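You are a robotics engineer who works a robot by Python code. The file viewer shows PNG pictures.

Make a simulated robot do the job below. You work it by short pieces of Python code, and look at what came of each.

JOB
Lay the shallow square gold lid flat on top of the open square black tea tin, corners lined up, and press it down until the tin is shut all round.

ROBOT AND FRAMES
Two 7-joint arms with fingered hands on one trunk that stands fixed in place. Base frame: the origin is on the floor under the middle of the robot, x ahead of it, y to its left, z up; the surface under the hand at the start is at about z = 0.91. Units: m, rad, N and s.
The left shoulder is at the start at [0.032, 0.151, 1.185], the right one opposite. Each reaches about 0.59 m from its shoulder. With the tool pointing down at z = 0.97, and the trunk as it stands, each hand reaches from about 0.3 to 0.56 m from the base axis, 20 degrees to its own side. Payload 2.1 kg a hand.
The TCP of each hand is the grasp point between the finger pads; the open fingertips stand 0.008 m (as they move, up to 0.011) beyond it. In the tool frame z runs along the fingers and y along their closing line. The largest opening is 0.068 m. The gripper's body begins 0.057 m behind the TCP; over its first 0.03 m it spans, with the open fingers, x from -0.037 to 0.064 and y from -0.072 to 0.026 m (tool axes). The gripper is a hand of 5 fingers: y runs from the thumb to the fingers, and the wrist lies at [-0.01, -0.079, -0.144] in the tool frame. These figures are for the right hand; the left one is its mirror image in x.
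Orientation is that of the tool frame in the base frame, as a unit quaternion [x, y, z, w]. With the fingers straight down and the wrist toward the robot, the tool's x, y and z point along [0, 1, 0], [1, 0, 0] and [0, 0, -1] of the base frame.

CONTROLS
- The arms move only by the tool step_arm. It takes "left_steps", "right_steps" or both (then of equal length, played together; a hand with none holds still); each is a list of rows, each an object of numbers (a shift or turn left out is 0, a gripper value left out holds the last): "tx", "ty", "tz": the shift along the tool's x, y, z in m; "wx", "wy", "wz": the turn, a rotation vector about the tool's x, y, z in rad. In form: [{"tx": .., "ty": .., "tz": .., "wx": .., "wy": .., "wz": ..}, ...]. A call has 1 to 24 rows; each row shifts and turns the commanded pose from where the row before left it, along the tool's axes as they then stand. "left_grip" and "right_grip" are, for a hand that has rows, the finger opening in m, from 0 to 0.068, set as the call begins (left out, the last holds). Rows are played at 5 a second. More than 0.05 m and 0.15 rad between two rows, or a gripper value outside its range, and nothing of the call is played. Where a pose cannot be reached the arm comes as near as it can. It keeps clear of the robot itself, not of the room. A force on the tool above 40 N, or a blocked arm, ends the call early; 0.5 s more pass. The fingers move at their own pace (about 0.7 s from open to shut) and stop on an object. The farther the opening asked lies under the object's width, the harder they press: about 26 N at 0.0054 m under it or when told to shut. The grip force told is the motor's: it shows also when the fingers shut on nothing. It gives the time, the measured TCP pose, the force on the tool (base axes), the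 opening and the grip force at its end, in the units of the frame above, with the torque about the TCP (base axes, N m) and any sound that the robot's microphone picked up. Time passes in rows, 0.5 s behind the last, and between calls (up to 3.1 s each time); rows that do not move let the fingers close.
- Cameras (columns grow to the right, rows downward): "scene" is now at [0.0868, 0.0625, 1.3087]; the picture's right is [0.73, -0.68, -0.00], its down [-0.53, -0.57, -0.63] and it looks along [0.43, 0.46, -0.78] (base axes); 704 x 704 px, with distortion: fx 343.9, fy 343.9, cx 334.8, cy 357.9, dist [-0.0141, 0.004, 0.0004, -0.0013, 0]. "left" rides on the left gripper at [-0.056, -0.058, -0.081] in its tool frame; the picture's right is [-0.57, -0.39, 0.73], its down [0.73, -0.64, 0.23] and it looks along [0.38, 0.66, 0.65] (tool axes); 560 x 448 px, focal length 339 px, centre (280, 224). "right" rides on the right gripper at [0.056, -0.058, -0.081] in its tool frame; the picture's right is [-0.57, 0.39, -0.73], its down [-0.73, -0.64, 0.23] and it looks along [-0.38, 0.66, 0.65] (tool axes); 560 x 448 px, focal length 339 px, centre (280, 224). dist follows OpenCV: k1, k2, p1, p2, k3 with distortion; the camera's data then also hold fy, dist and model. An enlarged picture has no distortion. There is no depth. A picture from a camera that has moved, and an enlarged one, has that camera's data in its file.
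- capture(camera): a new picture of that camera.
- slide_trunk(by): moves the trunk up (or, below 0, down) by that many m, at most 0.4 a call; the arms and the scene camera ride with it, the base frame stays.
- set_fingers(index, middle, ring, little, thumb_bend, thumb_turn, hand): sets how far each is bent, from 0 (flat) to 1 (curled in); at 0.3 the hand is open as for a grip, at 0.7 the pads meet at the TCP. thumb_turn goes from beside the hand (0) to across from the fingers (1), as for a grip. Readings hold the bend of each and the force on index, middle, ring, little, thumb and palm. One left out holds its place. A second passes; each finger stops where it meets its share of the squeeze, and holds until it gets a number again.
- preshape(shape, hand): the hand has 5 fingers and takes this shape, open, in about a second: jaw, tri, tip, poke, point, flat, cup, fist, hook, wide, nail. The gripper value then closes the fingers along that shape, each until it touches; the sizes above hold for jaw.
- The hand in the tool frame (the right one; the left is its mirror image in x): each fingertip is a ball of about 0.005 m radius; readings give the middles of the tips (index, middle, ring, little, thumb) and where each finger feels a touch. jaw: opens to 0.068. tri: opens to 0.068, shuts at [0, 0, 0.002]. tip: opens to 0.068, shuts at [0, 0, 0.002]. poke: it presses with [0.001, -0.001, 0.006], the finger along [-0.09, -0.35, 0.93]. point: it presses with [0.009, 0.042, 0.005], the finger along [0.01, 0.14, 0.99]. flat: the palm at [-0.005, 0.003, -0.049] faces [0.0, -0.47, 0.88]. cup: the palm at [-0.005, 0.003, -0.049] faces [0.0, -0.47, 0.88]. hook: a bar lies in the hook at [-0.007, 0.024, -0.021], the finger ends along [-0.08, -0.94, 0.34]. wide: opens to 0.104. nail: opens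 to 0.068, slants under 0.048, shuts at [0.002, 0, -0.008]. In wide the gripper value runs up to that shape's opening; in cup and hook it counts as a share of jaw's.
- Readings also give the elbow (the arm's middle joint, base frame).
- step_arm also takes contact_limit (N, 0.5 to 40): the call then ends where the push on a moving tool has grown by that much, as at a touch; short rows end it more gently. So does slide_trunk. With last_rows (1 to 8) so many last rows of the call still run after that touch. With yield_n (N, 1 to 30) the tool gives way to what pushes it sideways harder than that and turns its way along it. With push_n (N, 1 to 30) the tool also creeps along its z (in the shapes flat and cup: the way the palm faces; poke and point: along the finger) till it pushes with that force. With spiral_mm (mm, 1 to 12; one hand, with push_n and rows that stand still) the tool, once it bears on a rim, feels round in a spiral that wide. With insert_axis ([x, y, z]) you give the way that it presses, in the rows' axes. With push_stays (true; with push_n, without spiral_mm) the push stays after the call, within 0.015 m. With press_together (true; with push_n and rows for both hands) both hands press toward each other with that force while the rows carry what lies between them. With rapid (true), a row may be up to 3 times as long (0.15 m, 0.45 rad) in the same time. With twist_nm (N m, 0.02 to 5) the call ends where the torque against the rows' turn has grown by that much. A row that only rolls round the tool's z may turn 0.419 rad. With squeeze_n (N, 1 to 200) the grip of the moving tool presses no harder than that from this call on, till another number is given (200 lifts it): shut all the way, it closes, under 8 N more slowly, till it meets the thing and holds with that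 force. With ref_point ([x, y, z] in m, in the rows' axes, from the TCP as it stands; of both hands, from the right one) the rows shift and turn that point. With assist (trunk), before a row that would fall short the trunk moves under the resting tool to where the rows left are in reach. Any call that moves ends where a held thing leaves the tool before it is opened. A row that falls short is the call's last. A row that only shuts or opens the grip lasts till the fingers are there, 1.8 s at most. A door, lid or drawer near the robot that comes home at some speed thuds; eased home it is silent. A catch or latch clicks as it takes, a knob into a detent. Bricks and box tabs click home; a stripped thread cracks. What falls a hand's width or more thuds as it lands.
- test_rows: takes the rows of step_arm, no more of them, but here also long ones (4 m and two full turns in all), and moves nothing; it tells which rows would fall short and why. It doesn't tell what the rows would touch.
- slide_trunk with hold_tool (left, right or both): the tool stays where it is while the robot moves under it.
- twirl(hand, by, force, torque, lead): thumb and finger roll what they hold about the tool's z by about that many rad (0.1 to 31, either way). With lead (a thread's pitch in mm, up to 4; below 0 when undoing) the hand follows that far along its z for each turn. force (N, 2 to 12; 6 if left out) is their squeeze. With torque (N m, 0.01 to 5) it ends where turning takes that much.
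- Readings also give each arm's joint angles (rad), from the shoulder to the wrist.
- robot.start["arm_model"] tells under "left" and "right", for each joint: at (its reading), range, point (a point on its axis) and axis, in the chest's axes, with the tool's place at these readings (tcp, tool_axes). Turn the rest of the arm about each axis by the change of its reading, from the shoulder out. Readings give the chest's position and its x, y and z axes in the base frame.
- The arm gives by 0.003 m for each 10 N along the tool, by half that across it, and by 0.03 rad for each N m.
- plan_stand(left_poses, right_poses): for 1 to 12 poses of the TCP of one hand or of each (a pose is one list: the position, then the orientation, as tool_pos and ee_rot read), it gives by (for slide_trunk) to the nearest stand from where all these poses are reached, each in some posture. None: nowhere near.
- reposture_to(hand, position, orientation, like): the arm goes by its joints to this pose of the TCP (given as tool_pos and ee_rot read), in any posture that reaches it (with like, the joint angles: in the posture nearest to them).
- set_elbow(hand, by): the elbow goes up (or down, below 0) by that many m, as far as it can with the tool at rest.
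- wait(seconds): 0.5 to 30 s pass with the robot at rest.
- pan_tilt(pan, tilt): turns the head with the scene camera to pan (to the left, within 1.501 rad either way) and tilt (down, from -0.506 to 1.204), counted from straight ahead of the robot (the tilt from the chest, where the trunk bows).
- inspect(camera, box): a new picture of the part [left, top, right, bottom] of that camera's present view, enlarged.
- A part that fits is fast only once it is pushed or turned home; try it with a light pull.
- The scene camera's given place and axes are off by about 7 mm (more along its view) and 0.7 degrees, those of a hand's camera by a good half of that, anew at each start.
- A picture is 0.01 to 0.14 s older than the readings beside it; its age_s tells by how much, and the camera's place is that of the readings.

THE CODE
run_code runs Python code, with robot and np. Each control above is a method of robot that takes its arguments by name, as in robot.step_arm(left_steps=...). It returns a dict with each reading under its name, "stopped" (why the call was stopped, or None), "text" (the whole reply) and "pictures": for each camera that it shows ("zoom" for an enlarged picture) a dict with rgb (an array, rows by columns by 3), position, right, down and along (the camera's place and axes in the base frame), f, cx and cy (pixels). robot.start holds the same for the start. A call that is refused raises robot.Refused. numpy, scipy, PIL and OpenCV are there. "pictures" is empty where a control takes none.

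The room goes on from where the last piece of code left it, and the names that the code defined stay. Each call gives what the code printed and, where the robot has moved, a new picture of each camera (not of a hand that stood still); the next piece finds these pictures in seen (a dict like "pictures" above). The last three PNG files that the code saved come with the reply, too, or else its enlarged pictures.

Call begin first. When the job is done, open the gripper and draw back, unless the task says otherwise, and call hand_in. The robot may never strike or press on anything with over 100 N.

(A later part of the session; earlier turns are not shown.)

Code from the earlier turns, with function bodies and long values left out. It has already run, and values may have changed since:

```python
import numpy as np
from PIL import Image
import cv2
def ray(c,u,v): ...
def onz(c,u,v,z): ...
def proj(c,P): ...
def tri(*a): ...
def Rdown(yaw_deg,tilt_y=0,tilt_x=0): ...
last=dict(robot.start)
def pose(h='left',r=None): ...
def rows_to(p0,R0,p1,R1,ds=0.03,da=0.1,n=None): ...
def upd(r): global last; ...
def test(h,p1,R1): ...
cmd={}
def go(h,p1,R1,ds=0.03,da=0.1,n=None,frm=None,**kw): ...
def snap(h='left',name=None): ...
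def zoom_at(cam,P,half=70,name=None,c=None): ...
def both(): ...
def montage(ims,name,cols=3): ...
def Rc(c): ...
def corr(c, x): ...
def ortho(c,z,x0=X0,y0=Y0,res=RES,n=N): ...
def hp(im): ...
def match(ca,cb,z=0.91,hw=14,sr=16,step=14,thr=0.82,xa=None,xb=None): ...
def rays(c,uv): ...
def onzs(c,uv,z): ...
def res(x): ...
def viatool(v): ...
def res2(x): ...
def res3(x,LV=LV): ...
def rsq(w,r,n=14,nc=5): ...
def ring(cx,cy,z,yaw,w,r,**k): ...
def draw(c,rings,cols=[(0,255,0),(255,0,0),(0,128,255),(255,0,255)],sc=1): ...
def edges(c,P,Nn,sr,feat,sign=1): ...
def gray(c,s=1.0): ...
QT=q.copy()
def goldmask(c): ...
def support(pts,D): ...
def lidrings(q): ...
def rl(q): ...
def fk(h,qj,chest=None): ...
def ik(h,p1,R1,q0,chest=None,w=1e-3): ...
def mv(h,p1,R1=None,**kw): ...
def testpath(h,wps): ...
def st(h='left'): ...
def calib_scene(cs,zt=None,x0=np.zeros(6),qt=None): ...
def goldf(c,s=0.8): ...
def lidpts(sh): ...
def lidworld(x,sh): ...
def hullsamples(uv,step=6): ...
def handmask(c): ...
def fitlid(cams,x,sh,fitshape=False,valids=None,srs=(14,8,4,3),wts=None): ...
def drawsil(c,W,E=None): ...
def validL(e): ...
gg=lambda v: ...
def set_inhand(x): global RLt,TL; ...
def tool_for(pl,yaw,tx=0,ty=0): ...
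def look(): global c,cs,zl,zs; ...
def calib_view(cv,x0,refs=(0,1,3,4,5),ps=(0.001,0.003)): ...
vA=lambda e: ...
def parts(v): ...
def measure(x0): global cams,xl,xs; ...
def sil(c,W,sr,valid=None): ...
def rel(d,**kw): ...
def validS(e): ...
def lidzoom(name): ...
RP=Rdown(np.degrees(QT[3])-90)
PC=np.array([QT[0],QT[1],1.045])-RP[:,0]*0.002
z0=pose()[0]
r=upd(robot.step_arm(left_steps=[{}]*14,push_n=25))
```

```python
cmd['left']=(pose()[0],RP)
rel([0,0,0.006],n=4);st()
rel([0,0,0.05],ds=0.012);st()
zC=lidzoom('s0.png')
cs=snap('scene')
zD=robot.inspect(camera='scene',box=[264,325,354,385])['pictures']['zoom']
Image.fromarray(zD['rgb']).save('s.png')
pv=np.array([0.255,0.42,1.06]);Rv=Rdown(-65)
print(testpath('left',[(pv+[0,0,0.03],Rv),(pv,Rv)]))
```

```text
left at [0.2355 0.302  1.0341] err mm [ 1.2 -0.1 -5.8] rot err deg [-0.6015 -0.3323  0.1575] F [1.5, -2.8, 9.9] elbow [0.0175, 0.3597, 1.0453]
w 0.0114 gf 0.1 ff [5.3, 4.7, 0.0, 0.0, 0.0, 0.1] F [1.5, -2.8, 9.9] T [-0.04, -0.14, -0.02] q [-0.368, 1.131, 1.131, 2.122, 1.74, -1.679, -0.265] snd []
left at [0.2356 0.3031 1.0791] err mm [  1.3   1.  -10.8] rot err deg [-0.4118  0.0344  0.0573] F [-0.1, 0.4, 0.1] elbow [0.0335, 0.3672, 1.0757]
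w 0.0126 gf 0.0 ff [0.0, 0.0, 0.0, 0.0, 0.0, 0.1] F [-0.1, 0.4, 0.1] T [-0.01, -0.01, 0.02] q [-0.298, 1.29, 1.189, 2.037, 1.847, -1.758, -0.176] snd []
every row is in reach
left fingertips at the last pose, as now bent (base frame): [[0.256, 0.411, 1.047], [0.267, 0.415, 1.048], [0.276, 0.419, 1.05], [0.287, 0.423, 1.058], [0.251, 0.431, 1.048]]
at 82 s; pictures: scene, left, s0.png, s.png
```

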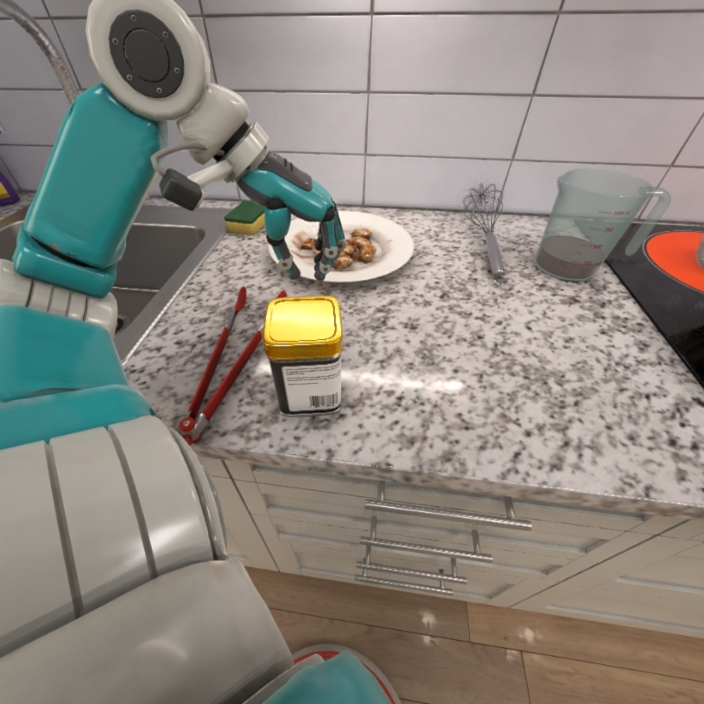

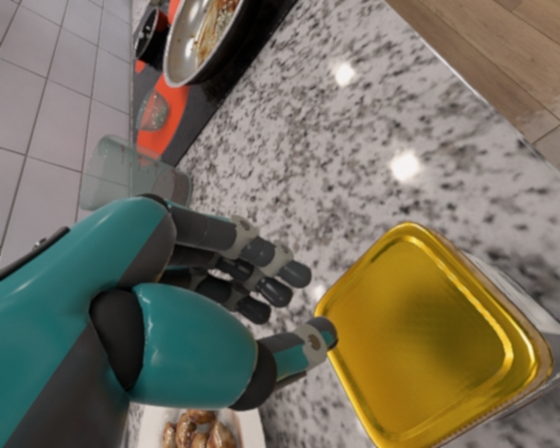

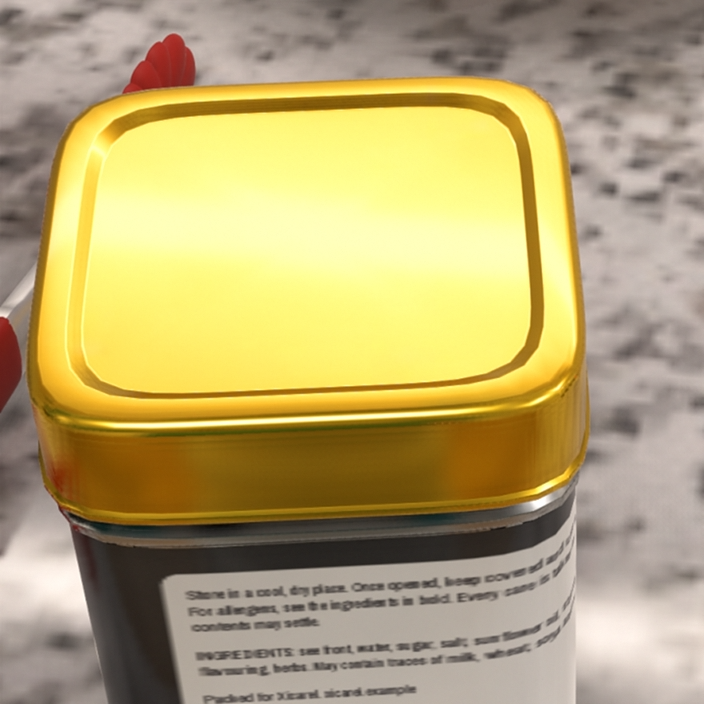

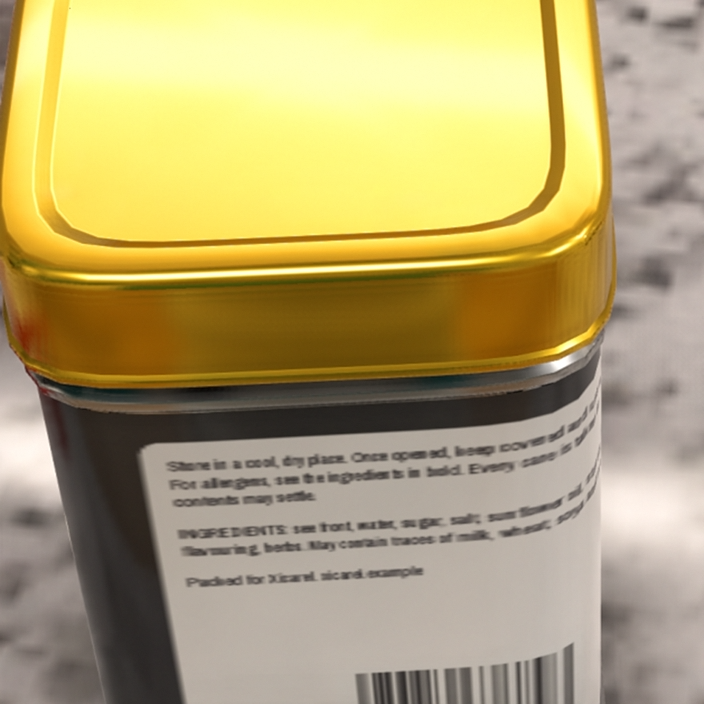

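```python
cmd['left']=(pose()[0],RP)
TC=np.array([0.2305,0.308,1.01])
w1=([0.22,0.40,1.08],Rdown(-55));w2=([0.22,0.40,1.045],Rdown(-55));w3=([0.30,0.395,1.03],Rdown(-100))
print(testpath('left',[w1,w2,w3]))
mv('left',*w1,ds=0.02);mv('left',*w2,ds=0.02)
cA=snap('left');zA2=zoom_at('left',TC,100,c=cA)
Image.fromarray(cv2.resize(zA2['rgb'],None,fx=2,fy=2,interpolation=cv2.INTER_CUBIC)).save('a.png')
```

```text
left hand would fall short: row 10 (row 10: joint 6 at its end (1 is at the shoulder); short by 0.011 m and 0.105 rad; no clear posture reaches the last pose from here; it does with the tool turned by [0.524, -0.087, 0.0] rad about the base axes; with assist the robot looks for a place from which the rows are in reach)
left fingertips at the last pose, as now bent (base frame): [[0.293, 0.386, 1.028], [0.305, 0.383, 1.029], [0.315, 0.381, 1.031], [0.325, 0.378, 1.039], [0.301, 0.406, 1.029]]
left at [0.2213 0.4005 1.0804] err mm [1.3 0.5 0.4] rot err deg [-0.2187 -0.069   0.0569] F [0.1, 0.3, 0.1] elbow [0.0467, 0.3687, 1.1072]
left at [0.2188 0.4009 1.0472] err mm [-1.2  0.9  2.2] rot err deg [-0.1094 -0.0345  0.0569] F [0.8, 0.0, 0.3] elbow [0.0399, 0.3653, 1.0815]
at 84 s; pictures: scene, left, a.png
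```

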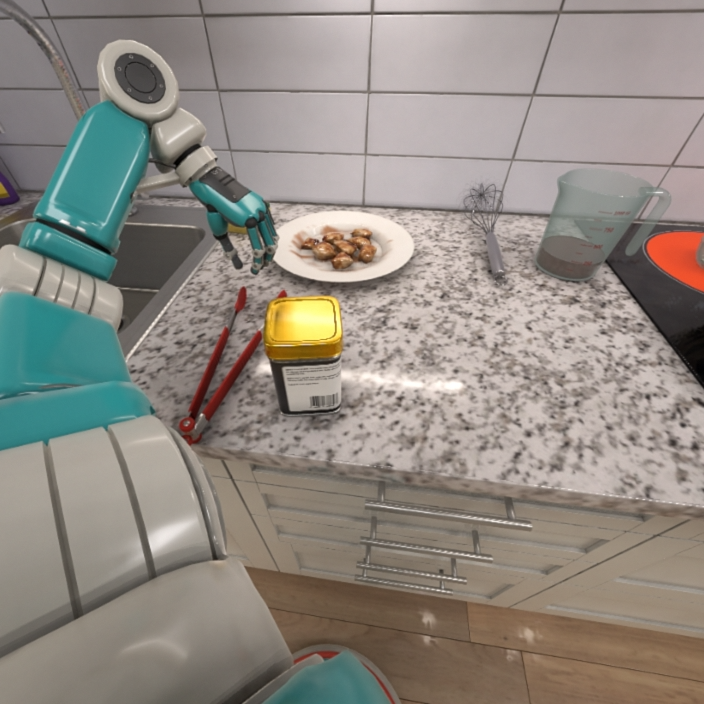

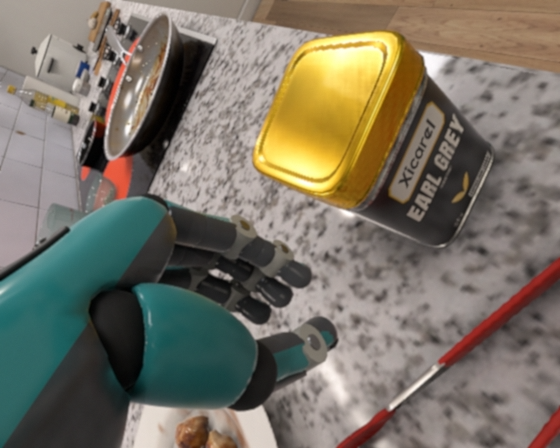

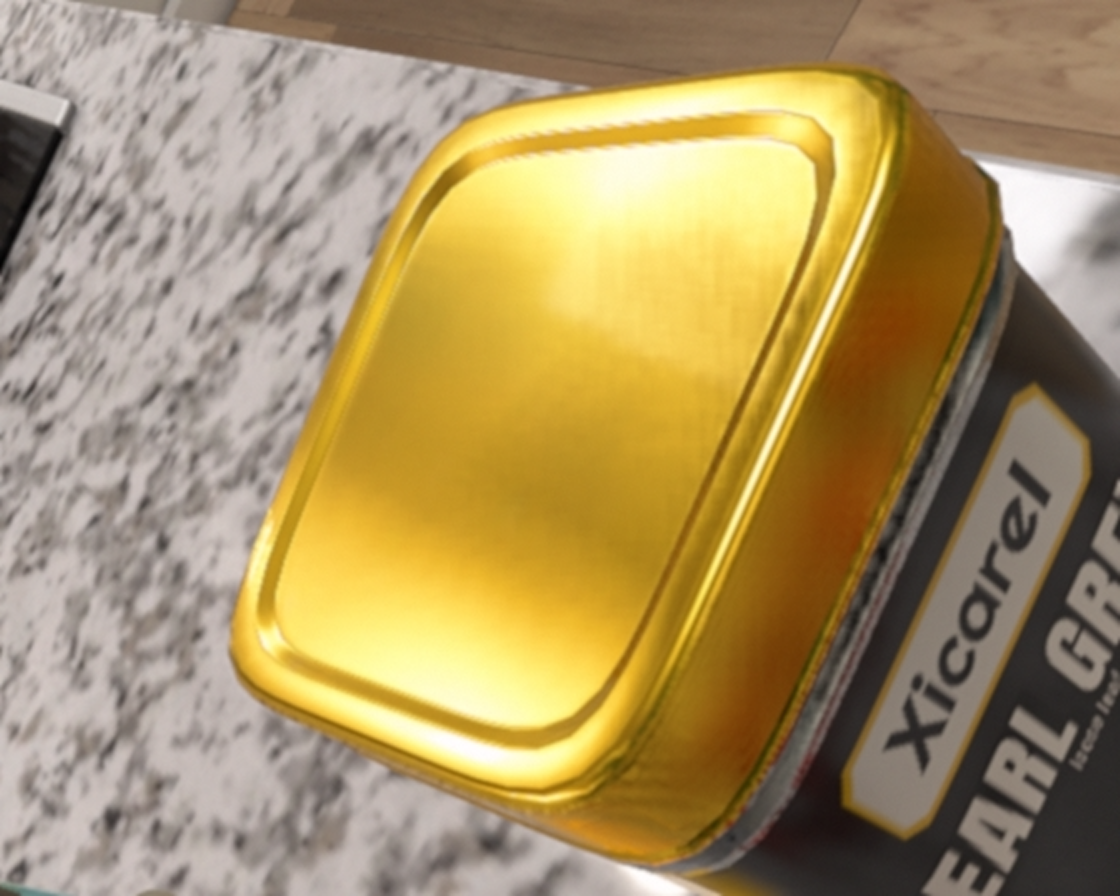

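```python
w3=([0.305,0.385,1.055],Rdown(-80,0,-5))
t=testpath('left',[w3]);print(t)
if t.startswith('every'):
    mv('left',*w3,ds=0.02)
    cB=snap('left');zB2=zoom_at('left',TC,100,c=cB)
    Image.fromarray(cv2.resize(zB2['rgb'],None,fx=2,fy=2,interpolation=cv2.INTER_CUBIC)).save('a.png')
```

```text
every row is in reach
left fingertips at the last pose, as now bent (base frame): [[0.303, 0.375, 1.054], [0.315, 0.376, 1.055], [0.325, 0.378, 1.057], [0.336, 0.379, 1.065], [0.303, 0.396, 1.053]]
left at [0.3048 0.3885 1.0566] err mm [-0.2  3.5  1.6] rot err deg [0.2698 0.1254 0.2194] F [-0.2, 0.4, 0.9] elbow [0.1569, 0.3264, 1.1653]
at 86 s; pictures: scene, left, a.png
```

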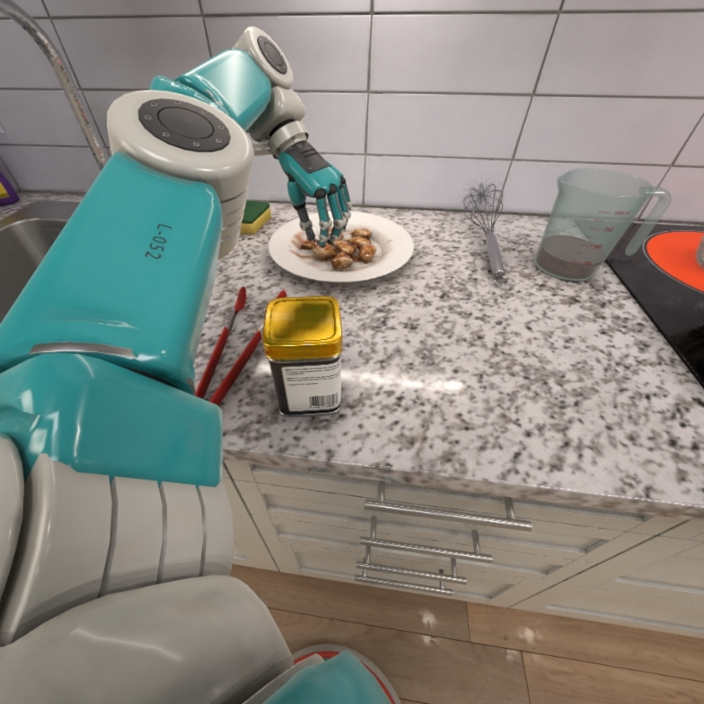

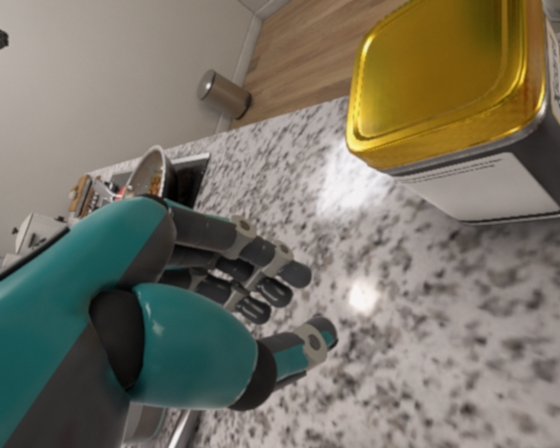

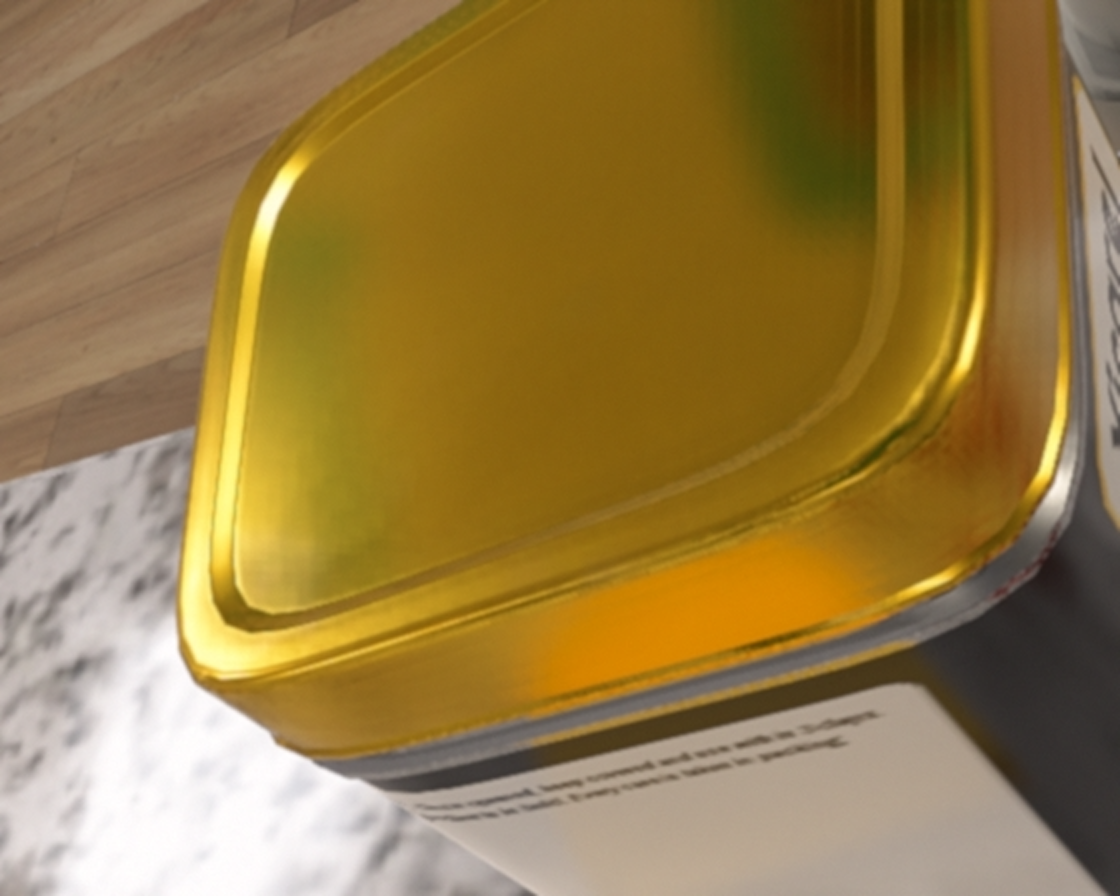

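```python
w4=([0.29,0.39,1.10],Rdown(-45));w5=([0.29,0.38,1.15],Rdown(-30))
print(testpath('left',[w4,w5]))
mv('left',*w4,ds=0.02,left_grip=0.068)
t=testpath('left',[w5])
if t.startswith('every'): mv('left',*w5,ds=0.02)
st()
z=robot.inspect(camera='scene',box=[225,275,385,435])
```

```text
every row is in reach
left fingertips at the last pose, as now bent (base frame): [[0.296, 0.372, 1.148], [0.303, 0.382, 1.149], [0.308, 0.391, 1.151], [0.314, 0.399, 1.159], [0.28, 0.386, 1.149]]
left at [0.2911 0.3916 1.1002] err mm [1.1 1.6 0.2] rot err deg [-0.0439  0.1059  0.178 ] F [0.8, 1.0, 0.5] elbow [0.0712, 0.361, 1.163]
left at [0.2904 0.3806 1.1523] err mm [0.4 0.6 2.3] rot err deg [0.     0.     0.0015] F [0.6, 0.7, 0.7] elbow [0.0642, 0.3572, 1.1867]
w 0.0636 gf 0.1 ff [0.0, 0.0, 0.0, 0.1, 0.0, 0.0] F [0.6, 0.7, 0.7] T [-0.03, 0.0, -0.01] q [0.003, 1.85, 0.581, 1.182, 2.107, -1.637, -0.651] snd []
at 90 s; pictures: scene, left, 166_zoom.png
```

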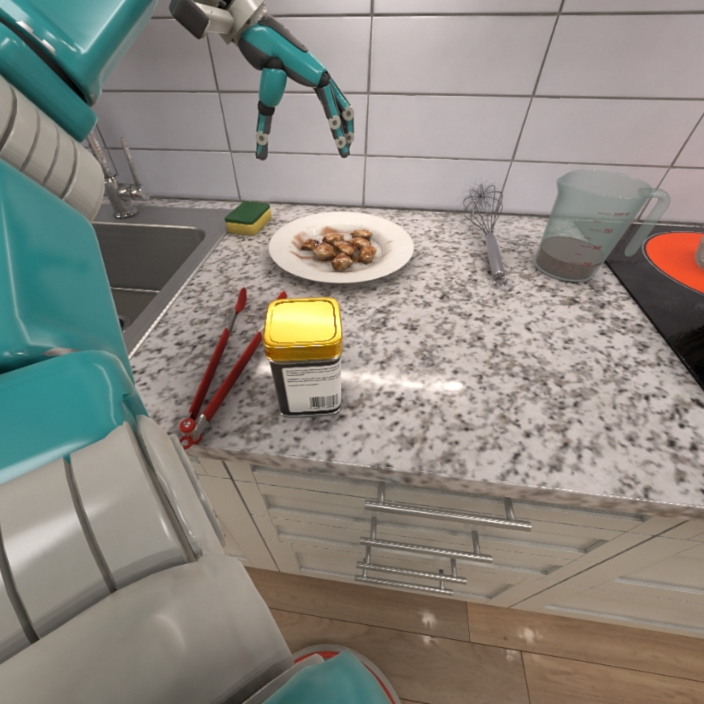

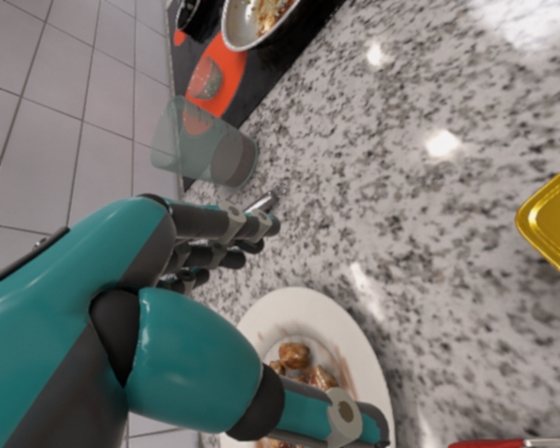

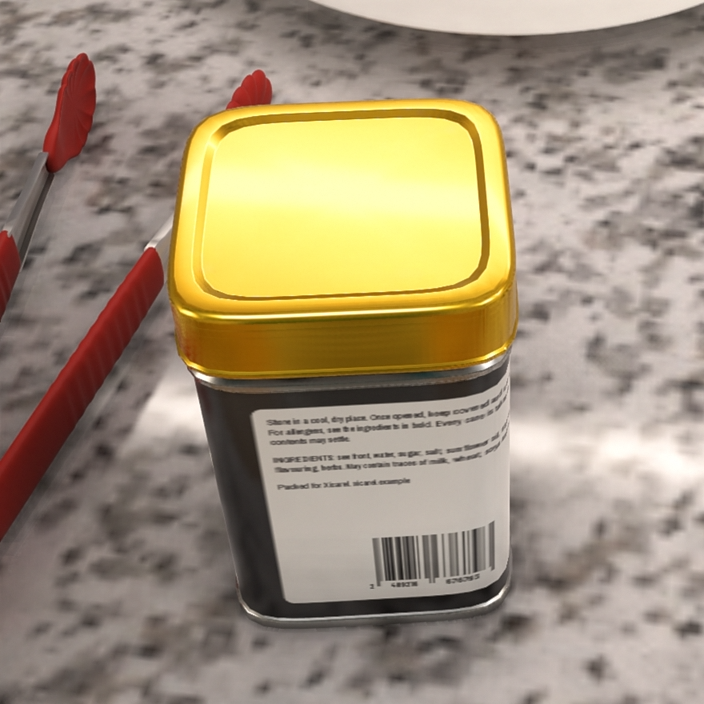

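Request:
hand_in()

```text
Handed in.
```

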